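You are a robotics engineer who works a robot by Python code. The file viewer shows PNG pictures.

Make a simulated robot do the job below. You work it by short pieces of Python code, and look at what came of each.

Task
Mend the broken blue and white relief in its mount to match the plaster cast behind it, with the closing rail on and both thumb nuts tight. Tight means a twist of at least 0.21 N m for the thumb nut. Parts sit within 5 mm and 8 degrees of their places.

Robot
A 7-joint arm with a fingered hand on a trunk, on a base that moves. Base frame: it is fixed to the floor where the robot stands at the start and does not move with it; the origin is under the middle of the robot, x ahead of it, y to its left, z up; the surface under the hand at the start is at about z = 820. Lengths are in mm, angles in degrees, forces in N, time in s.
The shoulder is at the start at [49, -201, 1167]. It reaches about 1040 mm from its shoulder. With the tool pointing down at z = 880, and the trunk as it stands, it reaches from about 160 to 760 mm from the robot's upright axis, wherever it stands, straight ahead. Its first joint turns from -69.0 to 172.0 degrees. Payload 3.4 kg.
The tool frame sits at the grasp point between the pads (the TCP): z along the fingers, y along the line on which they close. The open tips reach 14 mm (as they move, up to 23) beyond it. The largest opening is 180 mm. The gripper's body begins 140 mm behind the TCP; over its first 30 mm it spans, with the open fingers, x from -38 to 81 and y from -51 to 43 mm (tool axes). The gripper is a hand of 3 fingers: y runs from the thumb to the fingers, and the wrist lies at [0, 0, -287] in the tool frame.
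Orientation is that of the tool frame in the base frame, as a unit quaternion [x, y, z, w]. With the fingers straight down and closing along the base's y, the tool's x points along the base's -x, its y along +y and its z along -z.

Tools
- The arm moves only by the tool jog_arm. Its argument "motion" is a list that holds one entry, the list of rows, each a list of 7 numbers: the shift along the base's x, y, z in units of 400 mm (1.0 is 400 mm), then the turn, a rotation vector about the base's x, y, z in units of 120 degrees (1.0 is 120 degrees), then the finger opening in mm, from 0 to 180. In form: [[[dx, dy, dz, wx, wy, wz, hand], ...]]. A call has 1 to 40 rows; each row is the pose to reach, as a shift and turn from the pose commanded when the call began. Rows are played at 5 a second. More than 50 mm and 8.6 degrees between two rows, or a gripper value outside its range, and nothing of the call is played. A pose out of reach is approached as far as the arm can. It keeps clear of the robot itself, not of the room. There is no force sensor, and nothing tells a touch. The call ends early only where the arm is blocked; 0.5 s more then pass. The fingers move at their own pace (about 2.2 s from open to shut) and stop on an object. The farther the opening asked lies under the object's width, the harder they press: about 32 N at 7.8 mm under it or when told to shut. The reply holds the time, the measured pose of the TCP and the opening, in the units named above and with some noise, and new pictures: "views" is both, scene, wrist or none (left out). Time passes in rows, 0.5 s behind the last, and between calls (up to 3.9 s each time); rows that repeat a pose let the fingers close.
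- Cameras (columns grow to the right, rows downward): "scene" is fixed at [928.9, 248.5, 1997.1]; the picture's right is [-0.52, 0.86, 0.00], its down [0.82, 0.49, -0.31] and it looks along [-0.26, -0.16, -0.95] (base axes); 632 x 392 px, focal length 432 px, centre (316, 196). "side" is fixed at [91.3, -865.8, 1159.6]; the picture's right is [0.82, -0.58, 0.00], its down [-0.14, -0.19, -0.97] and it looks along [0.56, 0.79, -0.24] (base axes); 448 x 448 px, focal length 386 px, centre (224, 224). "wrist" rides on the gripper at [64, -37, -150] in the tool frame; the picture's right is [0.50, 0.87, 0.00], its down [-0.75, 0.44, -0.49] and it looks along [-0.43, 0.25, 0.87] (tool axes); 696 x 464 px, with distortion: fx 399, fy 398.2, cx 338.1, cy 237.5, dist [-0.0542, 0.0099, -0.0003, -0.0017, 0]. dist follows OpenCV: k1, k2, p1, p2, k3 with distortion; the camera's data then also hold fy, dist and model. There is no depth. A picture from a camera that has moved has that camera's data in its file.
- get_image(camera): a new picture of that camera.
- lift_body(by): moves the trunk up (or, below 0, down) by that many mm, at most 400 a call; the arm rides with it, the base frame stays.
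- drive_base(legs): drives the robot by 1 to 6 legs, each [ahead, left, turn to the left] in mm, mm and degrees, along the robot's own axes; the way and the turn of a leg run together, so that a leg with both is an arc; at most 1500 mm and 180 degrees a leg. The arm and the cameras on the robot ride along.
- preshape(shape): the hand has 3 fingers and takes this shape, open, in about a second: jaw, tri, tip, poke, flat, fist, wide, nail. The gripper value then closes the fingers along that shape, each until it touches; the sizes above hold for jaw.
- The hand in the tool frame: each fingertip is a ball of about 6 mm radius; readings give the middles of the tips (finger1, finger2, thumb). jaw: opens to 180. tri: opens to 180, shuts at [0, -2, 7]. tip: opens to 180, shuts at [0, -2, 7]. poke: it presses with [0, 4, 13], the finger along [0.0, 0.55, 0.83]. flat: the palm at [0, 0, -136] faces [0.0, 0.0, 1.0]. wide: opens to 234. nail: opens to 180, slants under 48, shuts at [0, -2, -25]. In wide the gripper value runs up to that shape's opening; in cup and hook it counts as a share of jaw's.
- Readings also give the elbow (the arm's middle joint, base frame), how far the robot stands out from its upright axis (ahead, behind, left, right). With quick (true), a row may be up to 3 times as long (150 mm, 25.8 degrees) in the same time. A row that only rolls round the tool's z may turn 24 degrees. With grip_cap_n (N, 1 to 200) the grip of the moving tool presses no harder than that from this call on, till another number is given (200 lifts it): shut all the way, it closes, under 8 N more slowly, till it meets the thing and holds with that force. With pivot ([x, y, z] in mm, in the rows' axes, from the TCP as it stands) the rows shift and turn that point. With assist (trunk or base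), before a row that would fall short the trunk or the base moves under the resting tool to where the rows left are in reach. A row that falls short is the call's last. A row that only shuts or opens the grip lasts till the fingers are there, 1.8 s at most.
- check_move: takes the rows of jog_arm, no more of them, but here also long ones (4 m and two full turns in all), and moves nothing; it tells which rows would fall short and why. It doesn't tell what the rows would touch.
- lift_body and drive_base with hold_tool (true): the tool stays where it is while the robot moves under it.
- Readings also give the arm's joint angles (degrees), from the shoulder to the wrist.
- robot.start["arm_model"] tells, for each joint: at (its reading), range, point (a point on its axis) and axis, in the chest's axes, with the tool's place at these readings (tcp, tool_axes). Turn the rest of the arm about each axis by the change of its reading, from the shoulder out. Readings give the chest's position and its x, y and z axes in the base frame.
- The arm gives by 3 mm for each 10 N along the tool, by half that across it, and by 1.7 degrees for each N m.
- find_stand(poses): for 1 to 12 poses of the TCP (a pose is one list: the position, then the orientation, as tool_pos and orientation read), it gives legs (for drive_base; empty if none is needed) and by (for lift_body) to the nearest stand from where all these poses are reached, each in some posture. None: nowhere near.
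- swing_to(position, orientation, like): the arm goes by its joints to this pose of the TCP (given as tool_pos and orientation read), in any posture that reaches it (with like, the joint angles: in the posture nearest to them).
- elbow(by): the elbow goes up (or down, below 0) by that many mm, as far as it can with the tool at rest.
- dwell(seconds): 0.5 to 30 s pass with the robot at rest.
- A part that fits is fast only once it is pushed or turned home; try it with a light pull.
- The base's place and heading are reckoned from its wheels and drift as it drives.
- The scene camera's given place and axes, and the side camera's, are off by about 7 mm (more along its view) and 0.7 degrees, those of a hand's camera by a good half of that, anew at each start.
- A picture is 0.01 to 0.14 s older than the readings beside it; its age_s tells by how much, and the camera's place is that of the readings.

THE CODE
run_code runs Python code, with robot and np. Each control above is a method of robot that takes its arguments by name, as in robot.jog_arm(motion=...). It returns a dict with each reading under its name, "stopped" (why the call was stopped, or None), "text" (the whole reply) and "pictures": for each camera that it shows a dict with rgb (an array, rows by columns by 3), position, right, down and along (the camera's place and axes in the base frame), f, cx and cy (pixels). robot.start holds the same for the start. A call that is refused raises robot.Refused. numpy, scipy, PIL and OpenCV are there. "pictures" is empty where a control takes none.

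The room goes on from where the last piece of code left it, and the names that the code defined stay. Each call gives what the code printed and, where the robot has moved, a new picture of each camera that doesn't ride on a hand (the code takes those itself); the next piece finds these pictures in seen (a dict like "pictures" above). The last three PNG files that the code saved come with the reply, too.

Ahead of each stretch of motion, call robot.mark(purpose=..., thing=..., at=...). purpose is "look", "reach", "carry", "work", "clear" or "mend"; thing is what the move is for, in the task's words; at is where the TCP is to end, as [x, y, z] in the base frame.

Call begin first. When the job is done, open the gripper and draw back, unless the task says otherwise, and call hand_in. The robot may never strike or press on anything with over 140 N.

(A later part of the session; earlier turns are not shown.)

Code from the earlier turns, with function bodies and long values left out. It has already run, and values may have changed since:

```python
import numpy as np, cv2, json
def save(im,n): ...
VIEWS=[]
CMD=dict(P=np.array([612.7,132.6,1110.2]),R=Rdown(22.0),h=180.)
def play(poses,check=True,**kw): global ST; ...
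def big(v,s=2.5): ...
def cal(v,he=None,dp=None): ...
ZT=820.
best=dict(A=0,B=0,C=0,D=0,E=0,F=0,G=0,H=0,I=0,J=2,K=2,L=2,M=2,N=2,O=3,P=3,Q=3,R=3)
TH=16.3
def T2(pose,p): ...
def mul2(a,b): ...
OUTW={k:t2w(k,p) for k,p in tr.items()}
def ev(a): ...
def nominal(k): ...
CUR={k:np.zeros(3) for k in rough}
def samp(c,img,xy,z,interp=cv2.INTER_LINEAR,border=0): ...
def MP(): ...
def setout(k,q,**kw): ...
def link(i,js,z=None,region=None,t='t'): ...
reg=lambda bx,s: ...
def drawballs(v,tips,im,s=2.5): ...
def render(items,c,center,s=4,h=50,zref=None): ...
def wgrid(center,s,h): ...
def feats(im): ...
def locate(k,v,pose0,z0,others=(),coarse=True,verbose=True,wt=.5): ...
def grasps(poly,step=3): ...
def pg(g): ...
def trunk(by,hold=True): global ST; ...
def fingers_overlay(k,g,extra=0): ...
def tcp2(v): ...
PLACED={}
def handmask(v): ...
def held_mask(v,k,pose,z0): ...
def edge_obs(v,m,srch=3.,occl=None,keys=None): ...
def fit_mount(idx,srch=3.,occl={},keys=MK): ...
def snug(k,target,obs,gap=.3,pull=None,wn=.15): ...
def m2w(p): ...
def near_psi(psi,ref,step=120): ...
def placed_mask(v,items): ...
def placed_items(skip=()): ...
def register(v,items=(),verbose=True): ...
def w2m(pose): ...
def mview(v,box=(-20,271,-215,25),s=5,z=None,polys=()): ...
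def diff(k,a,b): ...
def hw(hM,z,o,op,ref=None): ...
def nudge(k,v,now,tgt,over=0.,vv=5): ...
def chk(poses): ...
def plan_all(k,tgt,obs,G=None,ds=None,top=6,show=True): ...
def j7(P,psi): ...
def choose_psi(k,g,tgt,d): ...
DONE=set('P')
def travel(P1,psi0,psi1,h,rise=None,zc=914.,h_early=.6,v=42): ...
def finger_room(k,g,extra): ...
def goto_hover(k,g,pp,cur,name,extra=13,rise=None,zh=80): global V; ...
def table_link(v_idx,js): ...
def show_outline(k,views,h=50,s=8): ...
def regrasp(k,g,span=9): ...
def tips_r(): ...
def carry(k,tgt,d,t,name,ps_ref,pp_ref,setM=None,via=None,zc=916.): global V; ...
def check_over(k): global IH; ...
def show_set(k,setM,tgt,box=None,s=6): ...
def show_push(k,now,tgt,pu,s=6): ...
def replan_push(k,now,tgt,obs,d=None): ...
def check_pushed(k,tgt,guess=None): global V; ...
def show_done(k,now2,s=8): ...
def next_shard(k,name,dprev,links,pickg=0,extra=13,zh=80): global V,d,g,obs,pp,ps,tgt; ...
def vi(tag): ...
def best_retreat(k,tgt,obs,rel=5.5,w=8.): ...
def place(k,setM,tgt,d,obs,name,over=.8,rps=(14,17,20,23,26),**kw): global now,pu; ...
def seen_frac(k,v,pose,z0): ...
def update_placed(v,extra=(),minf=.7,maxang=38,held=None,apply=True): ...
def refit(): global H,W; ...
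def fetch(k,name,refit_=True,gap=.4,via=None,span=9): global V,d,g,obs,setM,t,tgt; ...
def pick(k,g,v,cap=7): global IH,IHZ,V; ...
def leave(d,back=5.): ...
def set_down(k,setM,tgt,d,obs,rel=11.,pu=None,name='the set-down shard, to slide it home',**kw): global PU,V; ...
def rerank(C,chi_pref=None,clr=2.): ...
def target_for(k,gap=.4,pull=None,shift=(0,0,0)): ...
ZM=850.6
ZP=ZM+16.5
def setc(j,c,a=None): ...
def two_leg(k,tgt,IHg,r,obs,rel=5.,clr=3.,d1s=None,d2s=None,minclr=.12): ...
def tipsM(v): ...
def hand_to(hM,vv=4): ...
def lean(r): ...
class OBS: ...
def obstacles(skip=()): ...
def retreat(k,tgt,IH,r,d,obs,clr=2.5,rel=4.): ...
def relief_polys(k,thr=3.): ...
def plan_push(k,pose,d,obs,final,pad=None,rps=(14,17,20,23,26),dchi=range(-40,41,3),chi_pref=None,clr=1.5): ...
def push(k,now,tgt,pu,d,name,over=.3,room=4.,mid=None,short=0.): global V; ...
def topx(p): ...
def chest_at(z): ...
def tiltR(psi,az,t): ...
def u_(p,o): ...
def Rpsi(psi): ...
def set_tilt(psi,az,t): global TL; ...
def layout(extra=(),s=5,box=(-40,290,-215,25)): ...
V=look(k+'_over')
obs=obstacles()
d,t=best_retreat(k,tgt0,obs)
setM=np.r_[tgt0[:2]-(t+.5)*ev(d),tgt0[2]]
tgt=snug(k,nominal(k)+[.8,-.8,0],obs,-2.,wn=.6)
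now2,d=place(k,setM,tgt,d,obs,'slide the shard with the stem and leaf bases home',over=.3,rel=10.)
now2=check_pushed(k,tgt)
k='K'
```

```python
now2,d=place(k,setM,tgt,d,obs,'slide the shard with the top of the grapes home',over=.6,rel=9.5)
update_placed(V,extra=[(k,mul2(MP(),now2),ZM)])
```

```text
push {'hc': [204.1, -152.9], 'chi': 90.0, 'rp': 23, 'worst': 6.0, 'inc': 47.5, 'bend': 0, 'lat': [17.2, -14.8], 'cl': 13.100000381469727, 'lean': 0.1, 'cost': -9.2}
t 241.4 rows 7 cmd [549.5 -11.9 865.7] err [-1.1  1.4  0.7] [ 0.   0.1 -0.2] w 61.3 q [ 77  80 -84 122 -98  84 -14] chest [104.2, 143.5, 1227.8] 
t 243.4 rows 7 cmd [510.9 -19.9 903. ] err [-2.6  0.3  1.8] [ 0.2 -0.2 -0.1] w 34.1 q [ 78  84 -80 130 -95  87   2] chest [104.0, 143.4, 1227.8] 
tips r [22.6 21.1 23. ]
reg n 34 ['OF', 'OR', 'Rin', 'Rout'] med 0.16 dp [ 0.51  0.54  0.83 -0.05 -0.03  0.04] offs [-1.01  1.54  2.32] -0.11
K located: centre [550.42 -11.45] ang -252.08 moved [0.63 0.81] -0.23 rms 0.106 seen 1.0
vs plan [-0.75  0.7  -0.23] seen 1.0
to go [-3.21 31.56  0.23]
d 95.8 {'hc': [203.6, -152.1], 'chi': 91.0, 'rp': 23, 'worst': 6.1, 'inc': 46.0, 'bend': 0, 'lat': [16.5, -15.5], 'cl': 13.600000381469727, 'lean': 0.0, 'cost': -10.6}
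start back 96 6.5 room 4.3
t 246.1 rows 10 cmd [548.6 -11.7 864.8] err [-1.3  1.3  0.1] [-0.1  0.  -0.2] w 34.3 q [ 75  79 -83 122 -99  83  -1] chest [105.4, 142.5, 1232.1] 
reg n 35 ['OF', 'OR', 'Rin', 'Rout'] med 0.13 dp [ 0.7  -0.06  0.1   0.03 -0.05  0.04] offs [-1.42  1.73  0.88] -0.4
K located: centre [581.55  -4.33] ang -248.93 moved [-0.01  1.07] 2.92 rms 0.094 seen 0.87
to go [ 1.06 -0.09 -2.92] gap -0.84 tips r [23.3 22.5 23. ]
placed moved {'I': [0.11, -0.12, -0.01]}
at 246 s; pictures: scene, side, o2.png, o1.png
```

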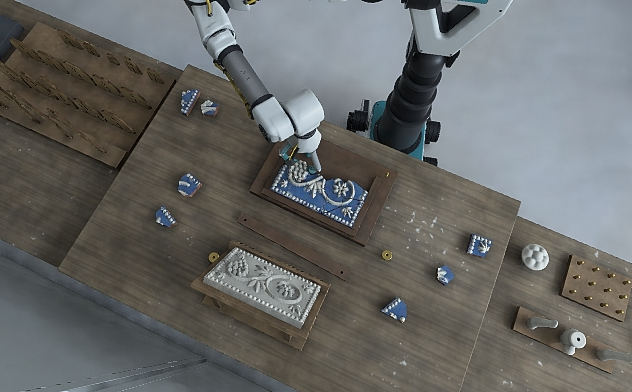

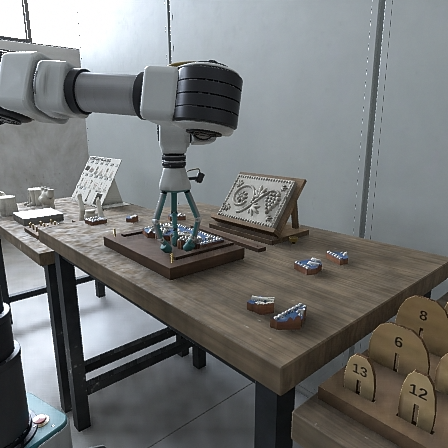

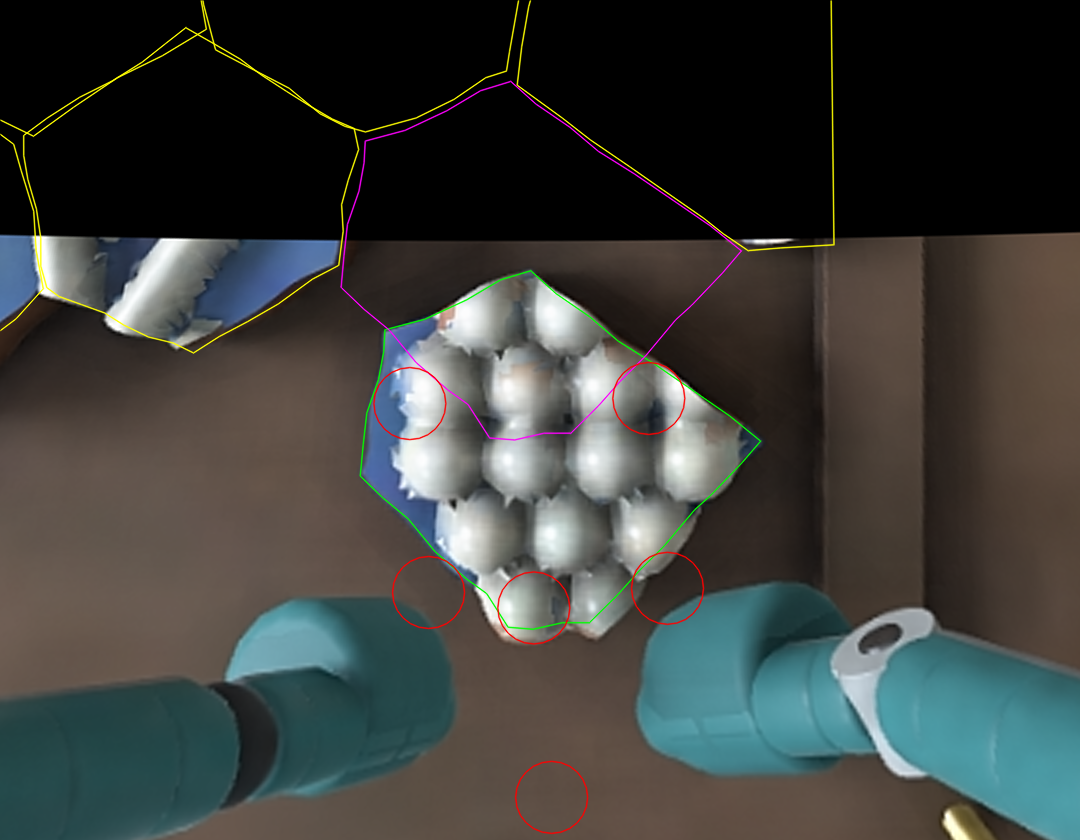

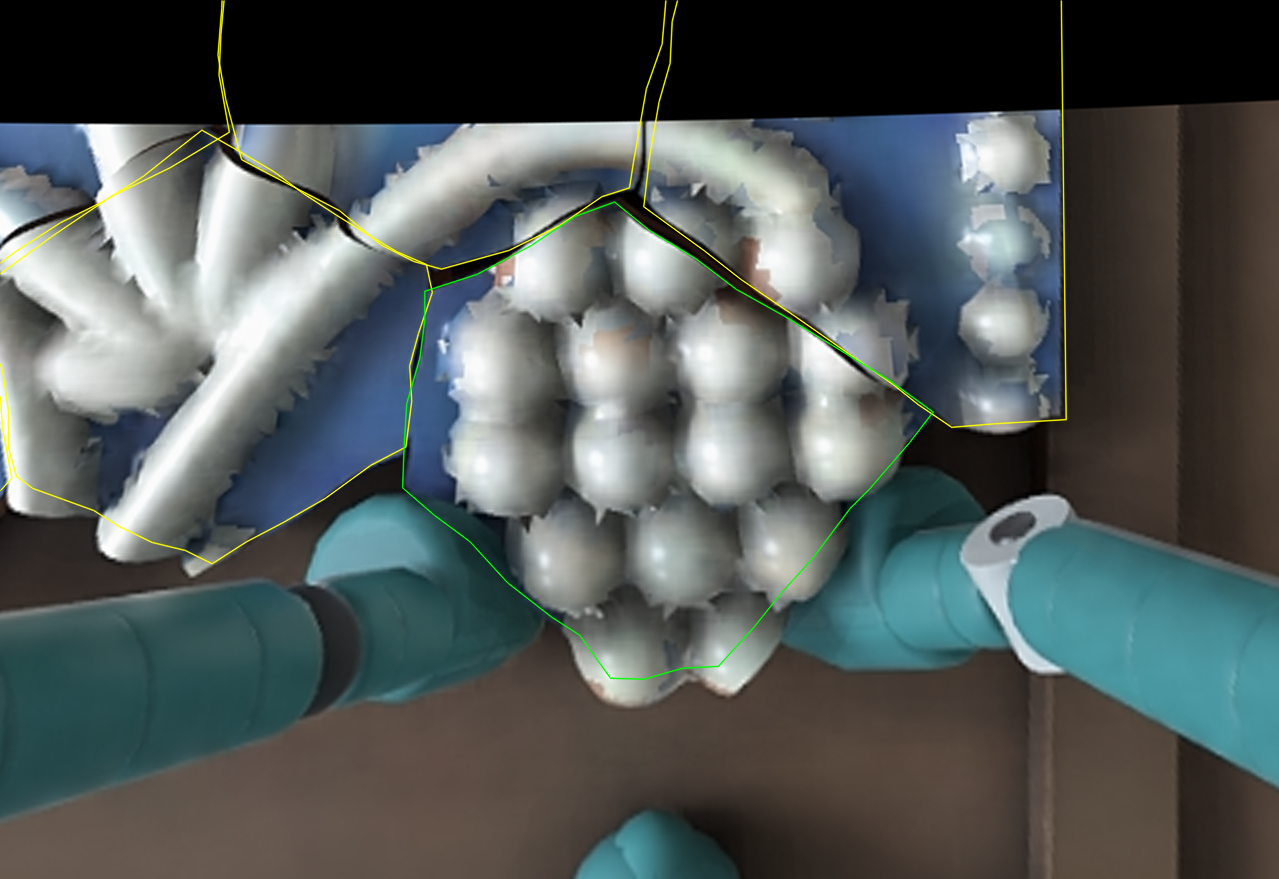

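```python
PLACED[k]=now2; DONE.add(k)
k='O'; next_shard(k,'relief shard with the right half of the lower leaves',d,(1,2,3,vi('N_hover'),vi('K_hover')))
save(show_outline(k,[V,VIEWS[best[k]]],h=45),'o1.png'); save(big(V,2),'o2.png')
```

```text
O cone 30.0 137.0 centre 84.0
   32.2 t 30.0 d 84 {'psi': 54.0, 'c': [623.0, 479.2], 'r': 26.1, 'ang': 19.6, 'worst': 19.6, 'bend': 0.0, 'off': 0.8, 'cost': 20.2}
   33.6 t 30.0 d 84 {'psi': 52.0, 'c': [623.5, 479.2], 'r': 26.2, 'ang': 21.2, 'worst': 21.2, 'bend': 0.0, 'off': 0.6, 'cost': 21.6}
   34.4 t 30.0 d 84 {'psi': 56.0, 'c': [622.6, 478.9], 'r': 26.1, 'ang': 21.6, 'worst': 21.6, 'bend': 0.0, 'off': 1.0, 'cost': 22.4}
   35.8 t 30.0 d 84 {'psi': 50.0, 'c': [623.8, 479.5], 'r': 26.2, 'ang': 23.2, 'worst': 23.2, 'bend': 0.0, 'off': 0.9, 'cost': 23.8}
yaw options [(np.float64(301.0), np.float64(54.0), np.float64(220.0), np.float64(187.0)), (np.float64(321.0), np.float64(294.0), np.float64(100.0), np.float64(187.0))] j7=0 at 191 189
room [45.5 12. ]
t 251.3 rows 22 cmd [624.5 478.6 900. ] err [-2.2  1.4  0.1] [ 0.1 -0.1  0. ] w 64.5 q [  83    1  -78   53 -104   93  138] chest [104.9, 148.2, 1232.7] 
tips r [39.5 37.5 38.9]
table matches 104 dp [-0.7   2.12 -0.39  0.03  0.01 -0.04] offs [-2.58  3.62  1.17]
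O located: centre [623.08 478.16] ang 0.36 moved [-0.54 -0.53] 0.36 rms 0.246 seen 1.0
at 251 s; pictures: scene, side, o1.png, o2.png
```

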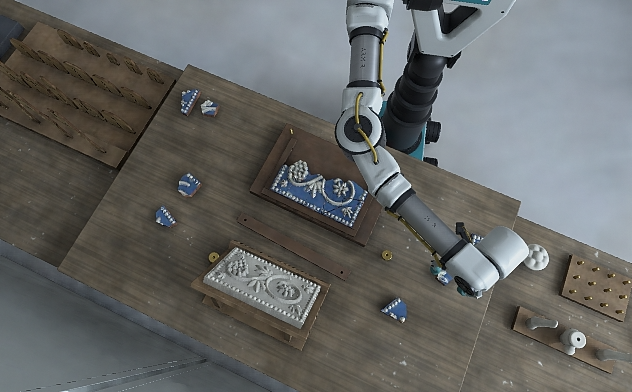

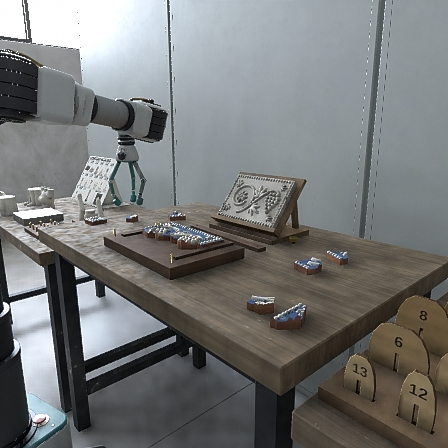

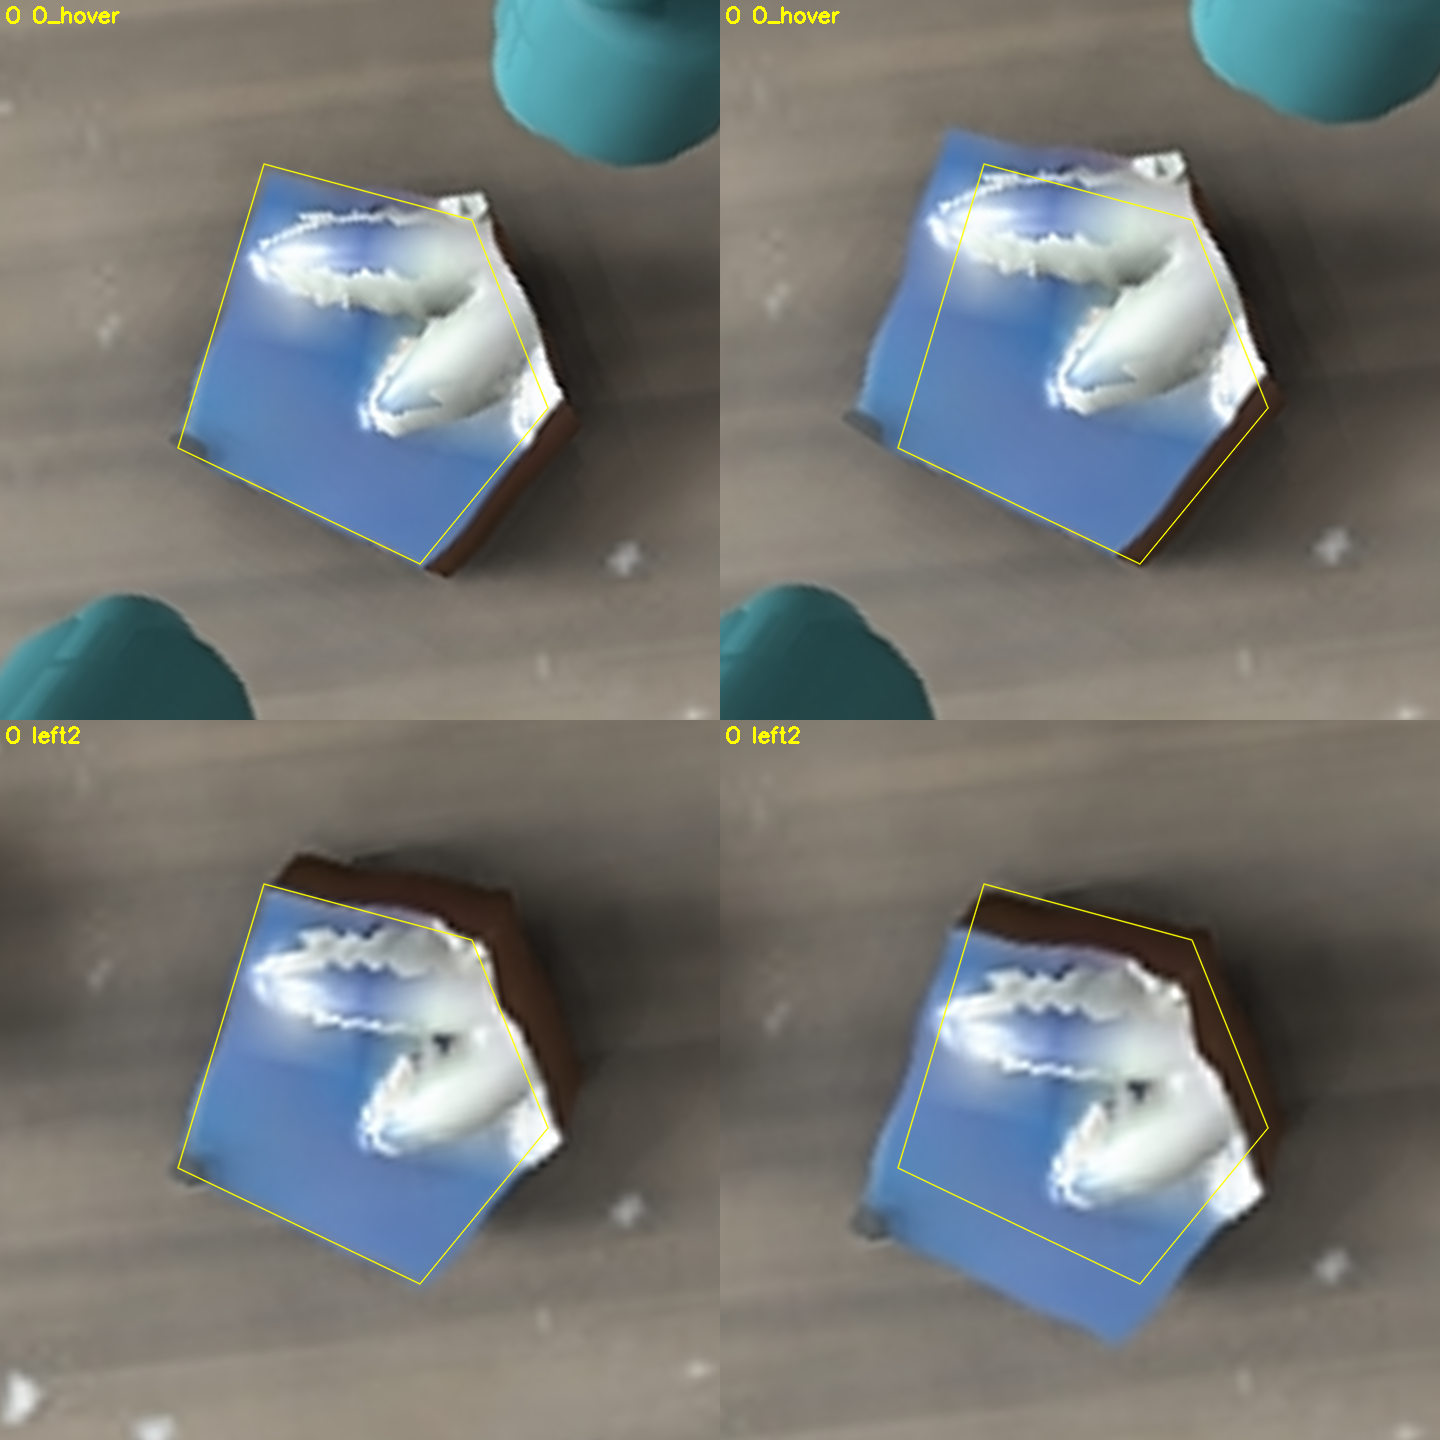

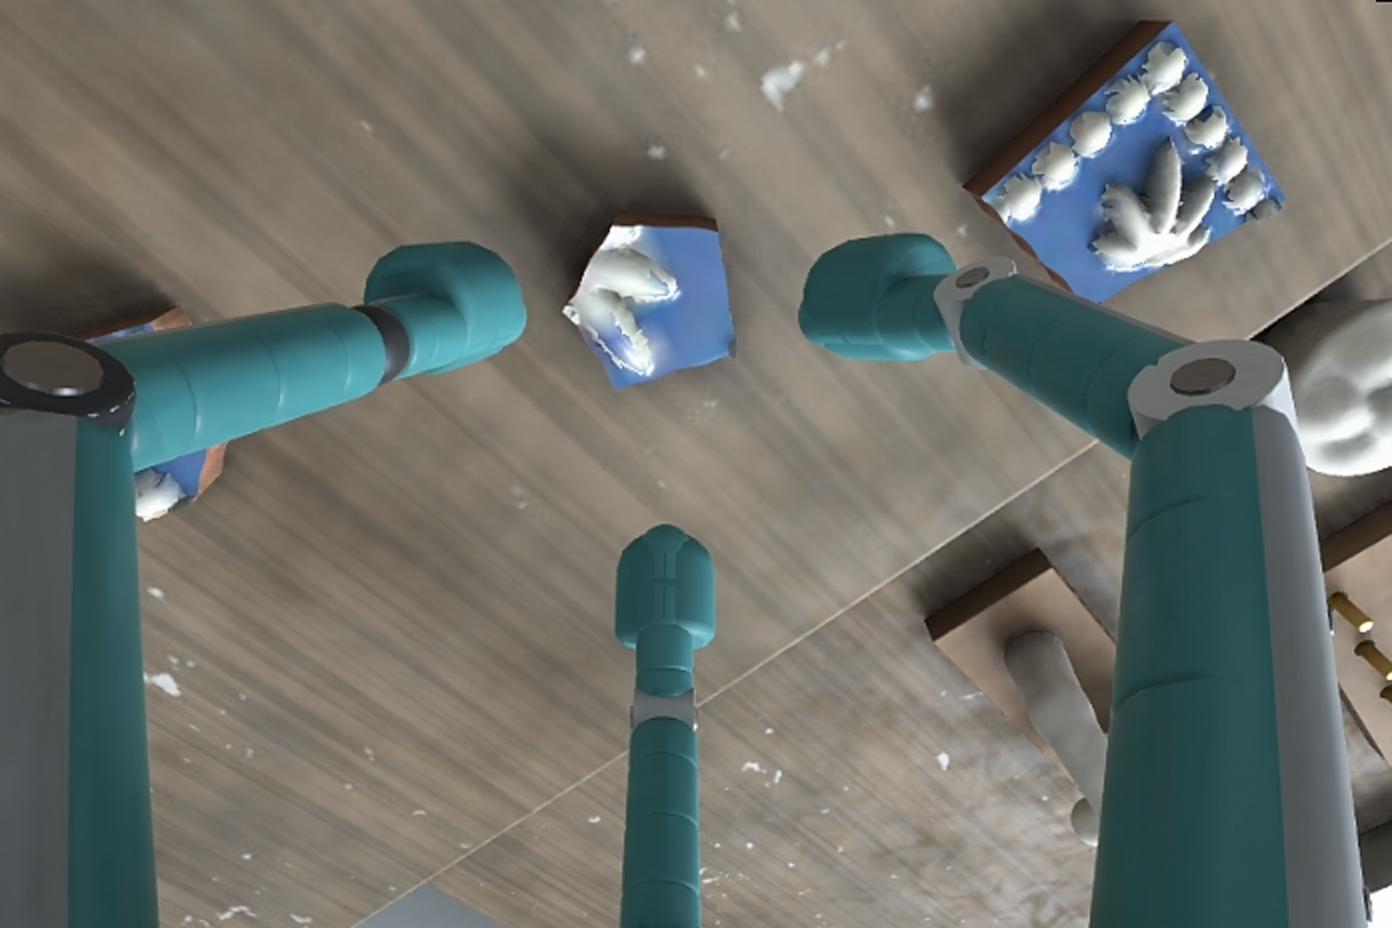

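```python
setout('O',[(263,166),(245,215),(228,270),(222,310),(205,345),(192,380),(178,443),(215,466),(260,488),(300,510),(360,538),(424,568),(455,535),(490,490),(520,455),(545,430),(565,408),(548,360),(538,310),(522,275),(500,245),(490,208),(440,200),(400,190),(360,187),(320,180)],h=45)
fetch(k,'relief shard with the right half of the lower leaves',gap=.2)
```

```text
W,H 248.37278980916213 169.02466363913808 median abs 0.22696621552406482 rms 0.5237744264332117 mean -0.0022867367952862064
target vs nominal [-0.58 -0.62  0.71]
grasp {'psi': 54.0, 'c': [623.7, 477.7], 'r': 27.8, 'ang': 19.1, 'worst': 24.9, 'bend': 22.4, 'off': 0.2, 'cost': 25.5}
room [46.7 10.5]
t 254.0 rows 8 cmd [626.3 474.1 837.2] err [-1.9  0.8  0.6] [ 0.1  0.  -0. ] w 41.4 q [  79    2  -80   51 -106   88  137] chest [104.9, 148.1, 1232.7] 
tips [[21.8, 12.6, 6.8], [-21.4, 12.6, 7.3], [-0.1, -26.1, 6.0]] expected w 43.5
O located: centre [625.12 472.87] ang 2.05 moved [ 1.33 -4.66] 2.05 rms 0.153 seen 0.85
grip height 16.4 tcp-plan [ 0.7 -3.4]
cone 31.0 137.0 [(60, np.float64(25.0)), (68, np.float64(26.0)), (76, np.float64(28.0)), (84, np.float64(30.0)), (92, np.float64(33.0)), (100, np.float64(40.0)), (108, np.float64(43.5))]
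t 260.3 rows 29 cmd [520.   25.3 905.5] err [-2.7  1.6  0.7] [-0.1 -0.2 -0.2] w 42.6 q [ 78  75 -80 127 -96  89 -24] chest [105.3, 143.2, 1233.1] 
reg n 36 ['OF', 'OR', 'Rend', 'Rin', 'Rout'] med 0.06 dp [ 0.68  0.7  -0.33 -0.02 -0.02 -0.02] offs [-1.23  1.99  1.  ] -0.12
O located: centre [518.36  30.39] ang -193.29 moved [-0.15  1.5 ] 0.55 rms 0.126 seen 0.86
placed moved {'L': [-0.34, 1.08, 0.11], 'K': [0.59, 0.45, -0.28]}
at 260 s; pictures: scene, side, o2.png, o1.png
```

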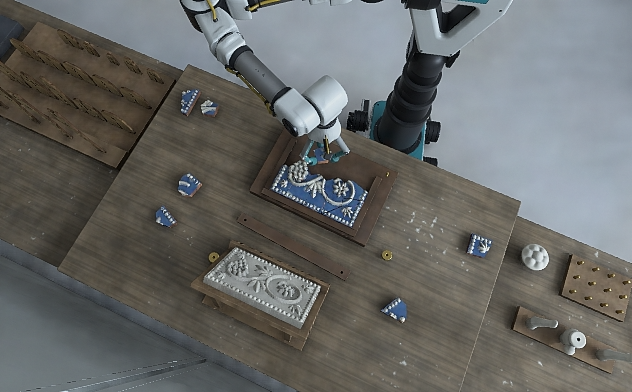

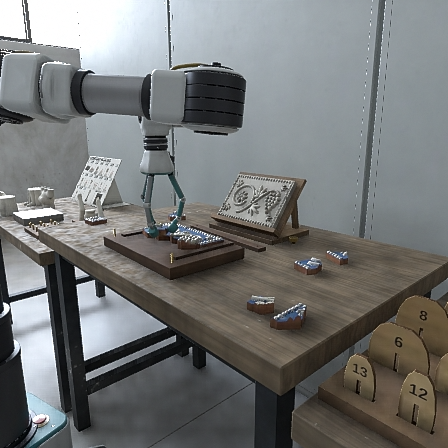

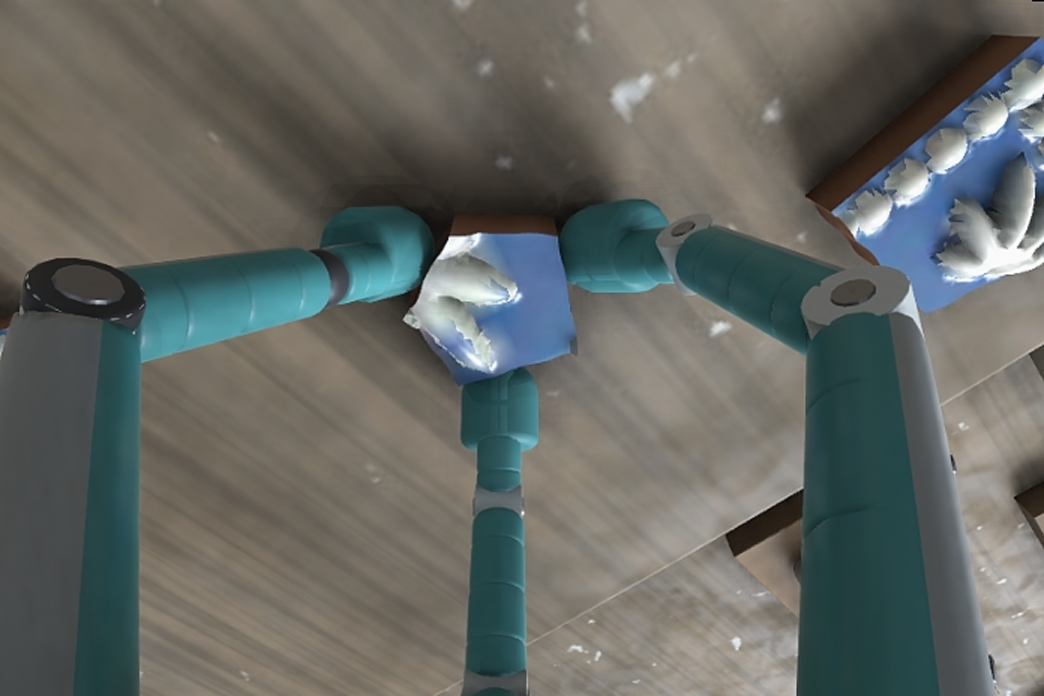

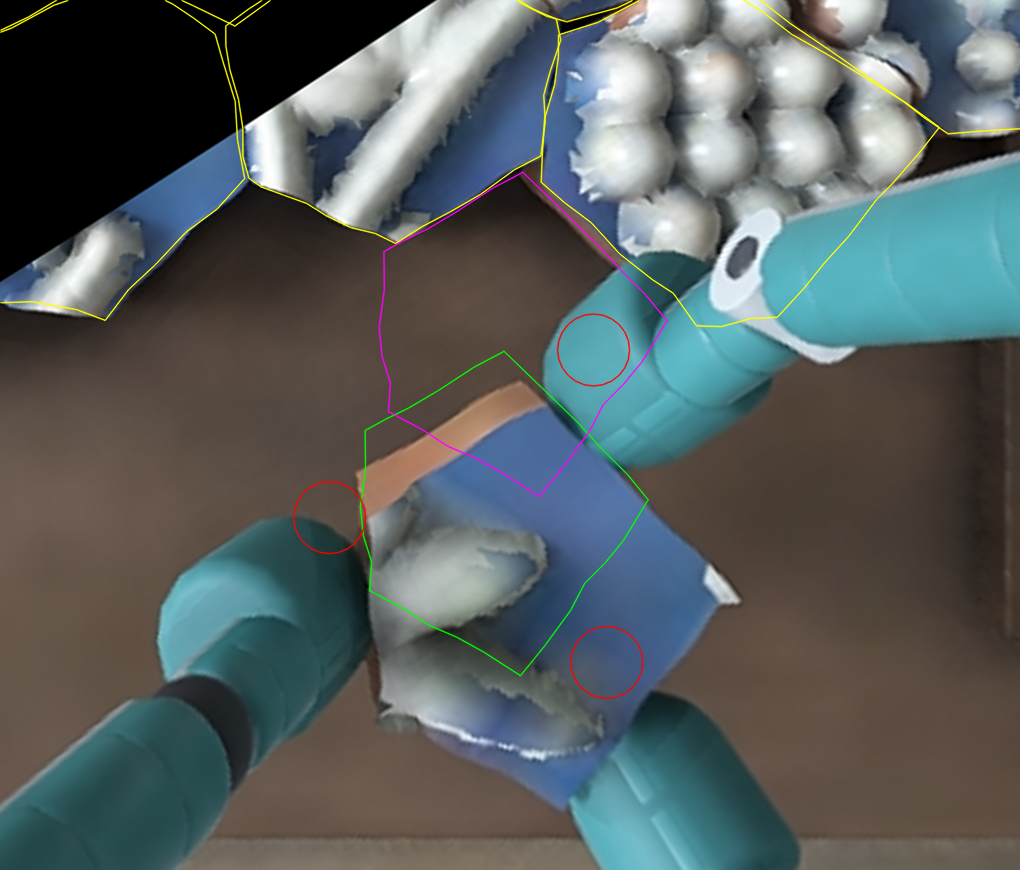

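```python
def replan_set(k,gap_t=-.2,dt=0.):
    global obs,tgt,setM,d,t
    obs=obstacles(); tgt0=target_for(k,.4)[0]; d,t=best_retreat(k,tgt0,obs); setM=np.r_[tgt0[:2]-(t+dt)*ev(d),tgt0[2]]
    tgt=target_for(k,gap_t)[0]; dv=diff(k,tgt,setM); d=np.degrees(np.arctan2(dv[1],dv[0])); print('target vs nominal',diff(k,tgt,nominal(k)),'slide',dv,round(d))
replan_set(k,-.4)
now2,d=place(k,setM,tgt,d,obs,'slide the shard with the right half of the lower leaves home',over=.7,rel=9.5)
update_placed(V,extra=[(k,mul2(MP(),now2),ZM)])
```

```text
cone 30.0 138.0 [(60, np.float64(25.0)), (68, np.float64(26.5)), (76, np.float64(28.5)), (84, np.float64(30.5)), (92, np.float64(34.0)), (100, np.float64(40.5)), (108, np.float64(43.0))]
target vs nominal [0. 0. 0.] slide [ 3.28 30.81 -0.4 ] 84
push {'hc': [165.3, -174.9], 'chi': 100.9, 'rp': 23, 'worst': 5.7, 'inc': 51.1, 'bend': 0, 'lat': [12.5, -18.8], 'cl': 4.400000095367432, 'lean': -0.1, 'cost': -6.4}
t 262.9 rows 7 cmd [519.6  21.9 865.7] err [-2.4  0.3  1.7] [-0.1 -0.1  0.1] w 52.8 q [  74   75  -82  126 -100   85  -24] chest [105.0, 143.4, 1233.2] 
t 264.9 rows 8 cmd [484.8  18.1 903.6] err [-1.5  0.7  2.1] [ 0.1 -0.1  0.1] w 34.0 q [ 78  77 -81 133 -96  88   1] chest [105.1, 143.2, 1233.0] 
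tips r [23.  23.3 22.8]
reg n 31 ['OF', 'OR', 'Rin', 'Rout'] med 0.1 dp [ 0.52 -0.15  0.37 -0.05 -0.02  0.03] offs [-0.2   2.15  1.59] 0.01
O located: centre [518.61  26.78] ang -195.39 moved [ 0.68 -0.26] -1.36 rms 0.111 seen 1.0
vs plan [ 0.32  0.66 -1.36] seen 1.0
to go [ 2.96 30.15  0.96]
d 84.4 {'hc': [164.8, -174.3], 'chi': 98.9, 'rp': 23, 'worst': 6.2, 'inc': 50.5, 'bend': 0, 'lat': [13.1, -18.5], 'cl': 4.5, 'lean': -0.0, 'cost': -9.4}
start back 94 6.5 room 4.1
t 267.5 rows 10 cmd [521.5  17.6 865.5] err [-3.9  0.8  0.4] [-0.1  0.1 -0. ] w 33.9 q [  74   76  -82  126 -100   85   -2] chest [105.1, 143.2, 1233.0] 
reg n 29 ['OF', 'OR', 'Rend', 'Rin', 'Rout'] med 0.07 dp [ 0.91  0.33 -0.25 -0.05  0.01  0.02] offs [-1.79  1.94  0.94] -0.05
O located: centre [548.1   27.17] ang -193.86 moved [-0.8  0.6] 0.57 rms 0.118 seen 0.85
to go [ 0.67  0.75 -0.57] gap 0.3 tips r [23.  22.7 22.8]
placed moved {'K': [-0.16, 0.3, 0.76]}
at 267 s; pictures: scene, side, o2.png, o1.png
```

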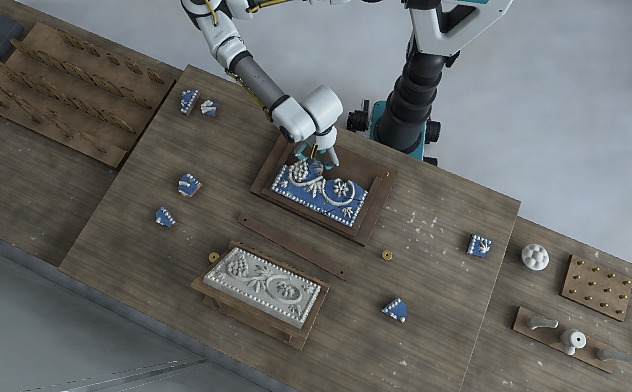

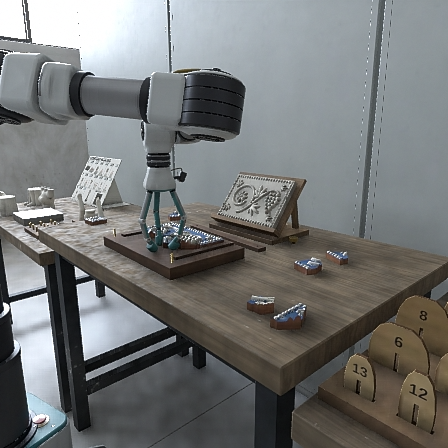

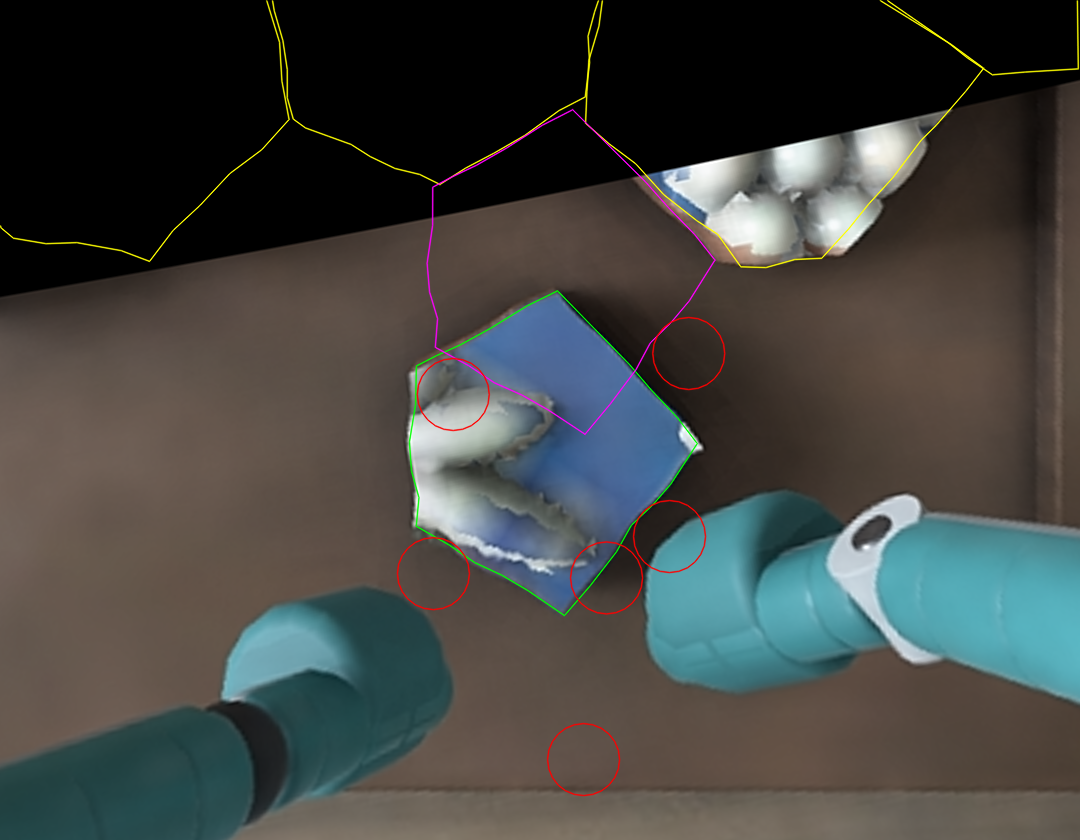

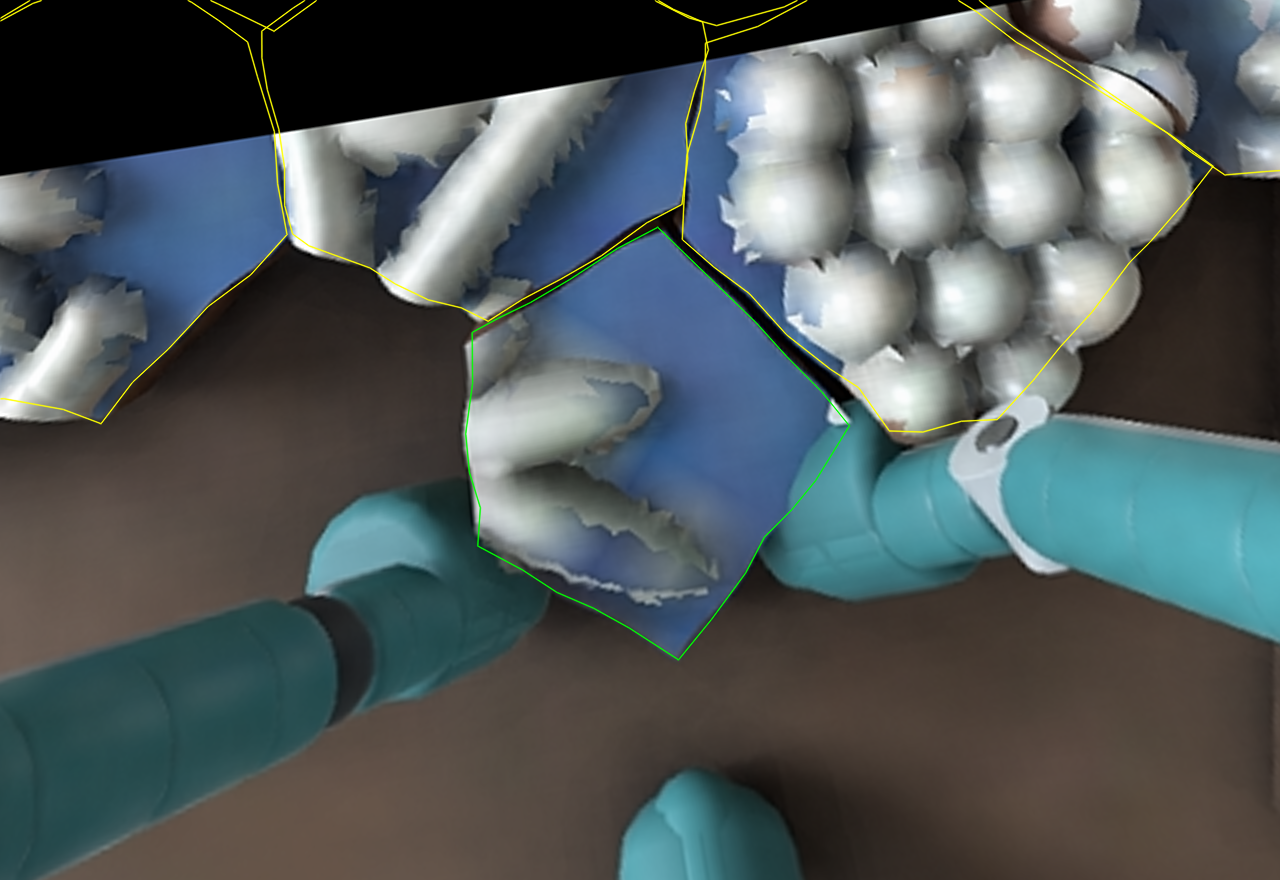

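```python
PLACED[k]=now2; DONE.add(k); dprev=d
k='B'; tgt,obs=target_for(k,.3); res=plan_all(k,tgt,obs,top=8)
seen_=set()
for c_,t_,d_,g_ in res:
    if g_['psi'] in seen_: continue
    seen_.add(g_['psi']); print(g_['psi'],round(c_,1),np.round(finger_room(k,g_,13),1),np.round(finger_room(k,g_,19),1))
ims=[]
for tag in('start','D_hover','F_hover','C_hover'):
    v=VIEWS[vi(tag)]; Gw=wgrid(np.array([545,-395.]),4,90); ims.append(samp(cal(v),v['rgb'],Gw,ZT+TH,cv2.INTER_CUBIC).clip(0,255).astype(np.uint8).copy())
    for j in'AB':
        p=T2(CUR[j],OUTW[j])-[545,-395]; cv2.polylines(ims[-1],[np.c_[(90-p[:,1])*4,(90-p[:,0])*4].round().astype(np.int32)],True,(255,255,0),1)
save(np.vstack([np.hstack(ims[:2]),np.hstack(ims[2:])]),'o1.png')
```

```text
B cone 48.0 93.0 centre 71.0
   30.9 t 22.5 d 71 {'psi': 84.0, 'c': [543.3, -353.5], 'r': 28.2, 'ang': 16.3, 'worst': 16.3, 'bend': 28.3, 'off': 1.6, 'cost': 21.9}
   31.2 t 22.5 d 71 {'psi': 86.0, 'c': [543.1, -353.9], 'r': 28.2, 'ang': 15.7, 'worst': 17.3, 'bend': 30.4, 'off': 1.4, 'cost': 22.2}
   38.9 t 23.5 d 71 {'psi': 88.0, 'c': [543.0, -354.2], 'r': 28.2, 'ang': 14.0, 'worst': 30.3, 'bend': 41.9, 'off': 1.3, 'cost': 29.5}
   40.4 t 22.5 d 71 {'psi': 82.0, 'c': [543.6, -353.2], 'r': 28.0, 'ang': 18.3, 'worst': 27.6, 'bend': 45.9, 'off': 2.0, 'cost': 31.4}
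   41.5 t 43.0 d 71 {'psi': 118.0, 'c': [540.9, -353.9], 'r': 28.2, 'ang': 18.0, 'worst': 18.8, 'bend': 34.8, 'off': 0.9, 'cost': 24.3}
   43.2 t 44.0 d 71 {'psi': 116.0, 'c': [541.3, -354.1], 'r': 28.2, 'ang': 19.9, 'worst': 19.9, 'bend': 34.8, 'off': 0.5, 'cost': 25.6}
   43.3 t 41.5 d 71 {'psi': 0.0, 'c': [540.4, -353.7], 'r': 28.2, 'ang': 20.0, 'worst': 20.8, 'bend': 34.8, 'off': 1.3, 'cost': 26.7}
   43.5 t 25.5 d 71 {'psi': 90.0, 'c': [543.0, -354.5], 'r': 28.2, 'ang': 13.6, 'worst': 35.9, 'bend': 49.5, 'off': 1.4, 'cost': 33.3}
84.0 30.9 [18.5 12.4] [14.2 18.2]
86.0 31.2 [19.3 12.5] [15.1 18.3]
88.0 38.9 [20.  12.5] [16.  18.4]
82.0 40.4 [17.9 12.1] [13.5 17.9]
118.0 41.5 [17.2 12.1] [12.7 17.8]
116.0 43.2 [17.9 12.2] [13.6 17.9]
0.0 43.3 [16.5 11.9] [11.9 17.6]
90.0 43.5 [20.8 12.6] [17.  18.5]
2.0 45.2 [15.9 11.8] [11.2 17.4]
114.0 45.3 [18.8 11.9] [14.6 17.7]
4.0 47.1 [15.3 11.7] [10.4 17.2]
6.0 48.9 [14.7 11.5] [ 9.7 17.1]
112.0 49.7 [19.7 11.9] [15.6 17.8]
108.0 51.5 [21.3 12.3] [17.5 18.2]
at 267 s; pictures: o1.png
```

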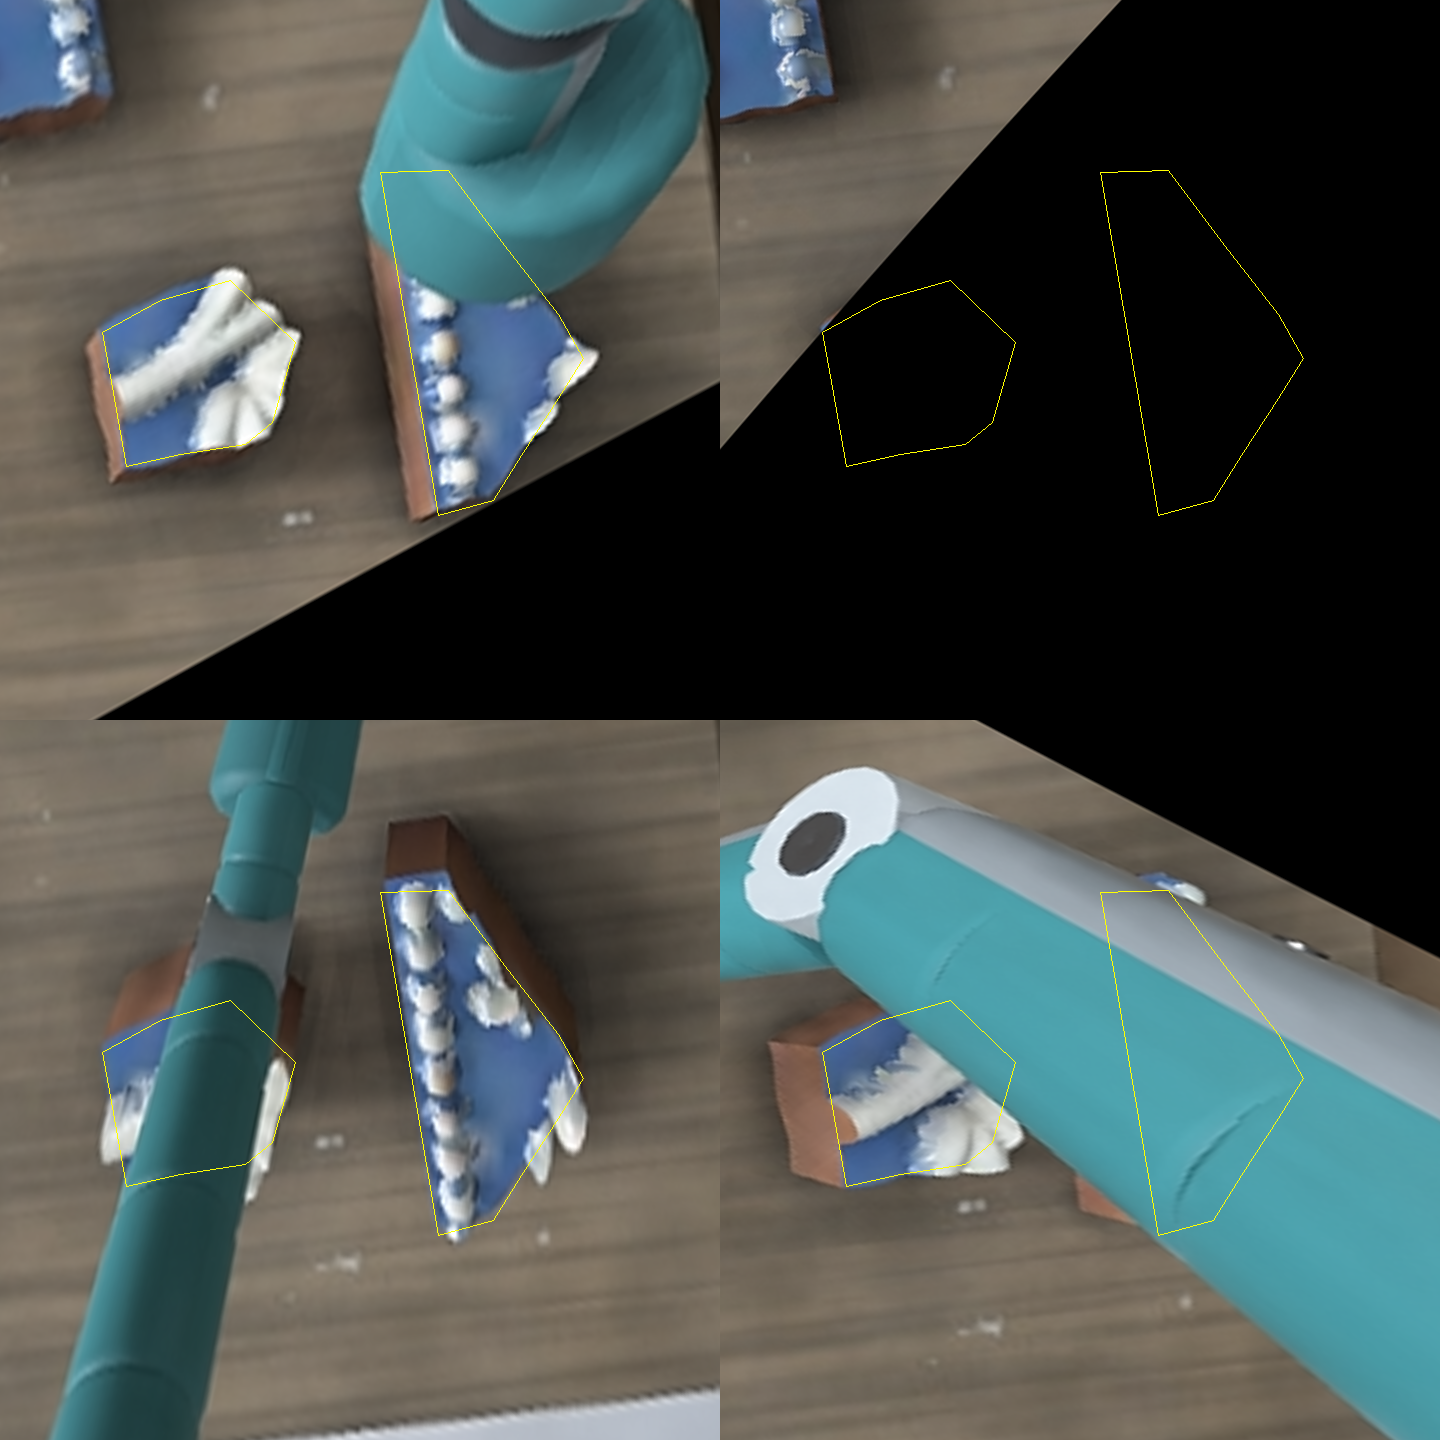

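```python
next_shard(k,'relief shard with the fork of the stem',dprev,(0,vi('C_hover'),vi('D_hover'),vi('F_hover')))
save(show_outline(k,[V,VIEWS[best[k]]],h=45),'o1.png'); save(big(V,2),'o2.png')
```

```text
B cone 47.0 94.0 centre 71.0
   30.9 t 22.5 d 71 {'psi': 84.0, 'c': [543.3, -353.5], 'r': 28.2, 'ang': 16.3, 'worst': 16.3, 'bend': 28.3, 'off': 1.6, 'cost': 21.9}
   31.2 t 22.5 d 71 {'psi': 86.0, 'c': [543.1, -353.9], 'r': 28.2, 'ang': 15.7, 'worst': 17.3, 'bend': 30.4, 'off': 1.4, 'cost': 22.2}
   38.9 t 23.5 d 71 {'psi': 88.0, 'c': [543.0, -354.2], 'r': 28.2, 'ang': 14.0, 'worst': 30.3, 'bend': 41.9, 'off': 1.3, 'cost': 29.5}
   40.4 t 22.5 d 71 {'psi': 82.0, 'c': [543.6, -353.2], 'r': 28.0, 'ang': 18.3, 'worst': 27.6, 'bend': 45.9, 'off': 2.0, 'cost': 31.4}
yaw options [(np.float64(144.0), np.float64(204.0), np.float64(229.0), np.float64(195.0)), (np.float64(190.0), np.float64(84.0), np.float64(109.0), np.float64(195.0))] j7=0 at 124 196
room [18.5 12.4]
t 271.6 rows 14 cmd [ 544.8 -354.1  900. ] err [-3.2  4.5  0.2] [-0.   0.  -0.2] w 69.4 q [ 77 117 -88 101 -86  77 -78] chest [103.7, 142.2, 1229.4] 
tips r [41.9 41.  41.5]
table matches 20 dp [ 0.96  0.15 -0.15 -0.05 -0.07 -0.  ] offs [-0.83  4.11  0.37]
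B located: centre [ 542.54 -352.87] ang 0.69 moved [0.79 0.99] 0.69 rms 0.167 seen 1.0
at 272 s; pictures: scene, side, o1.png, o2.png
```

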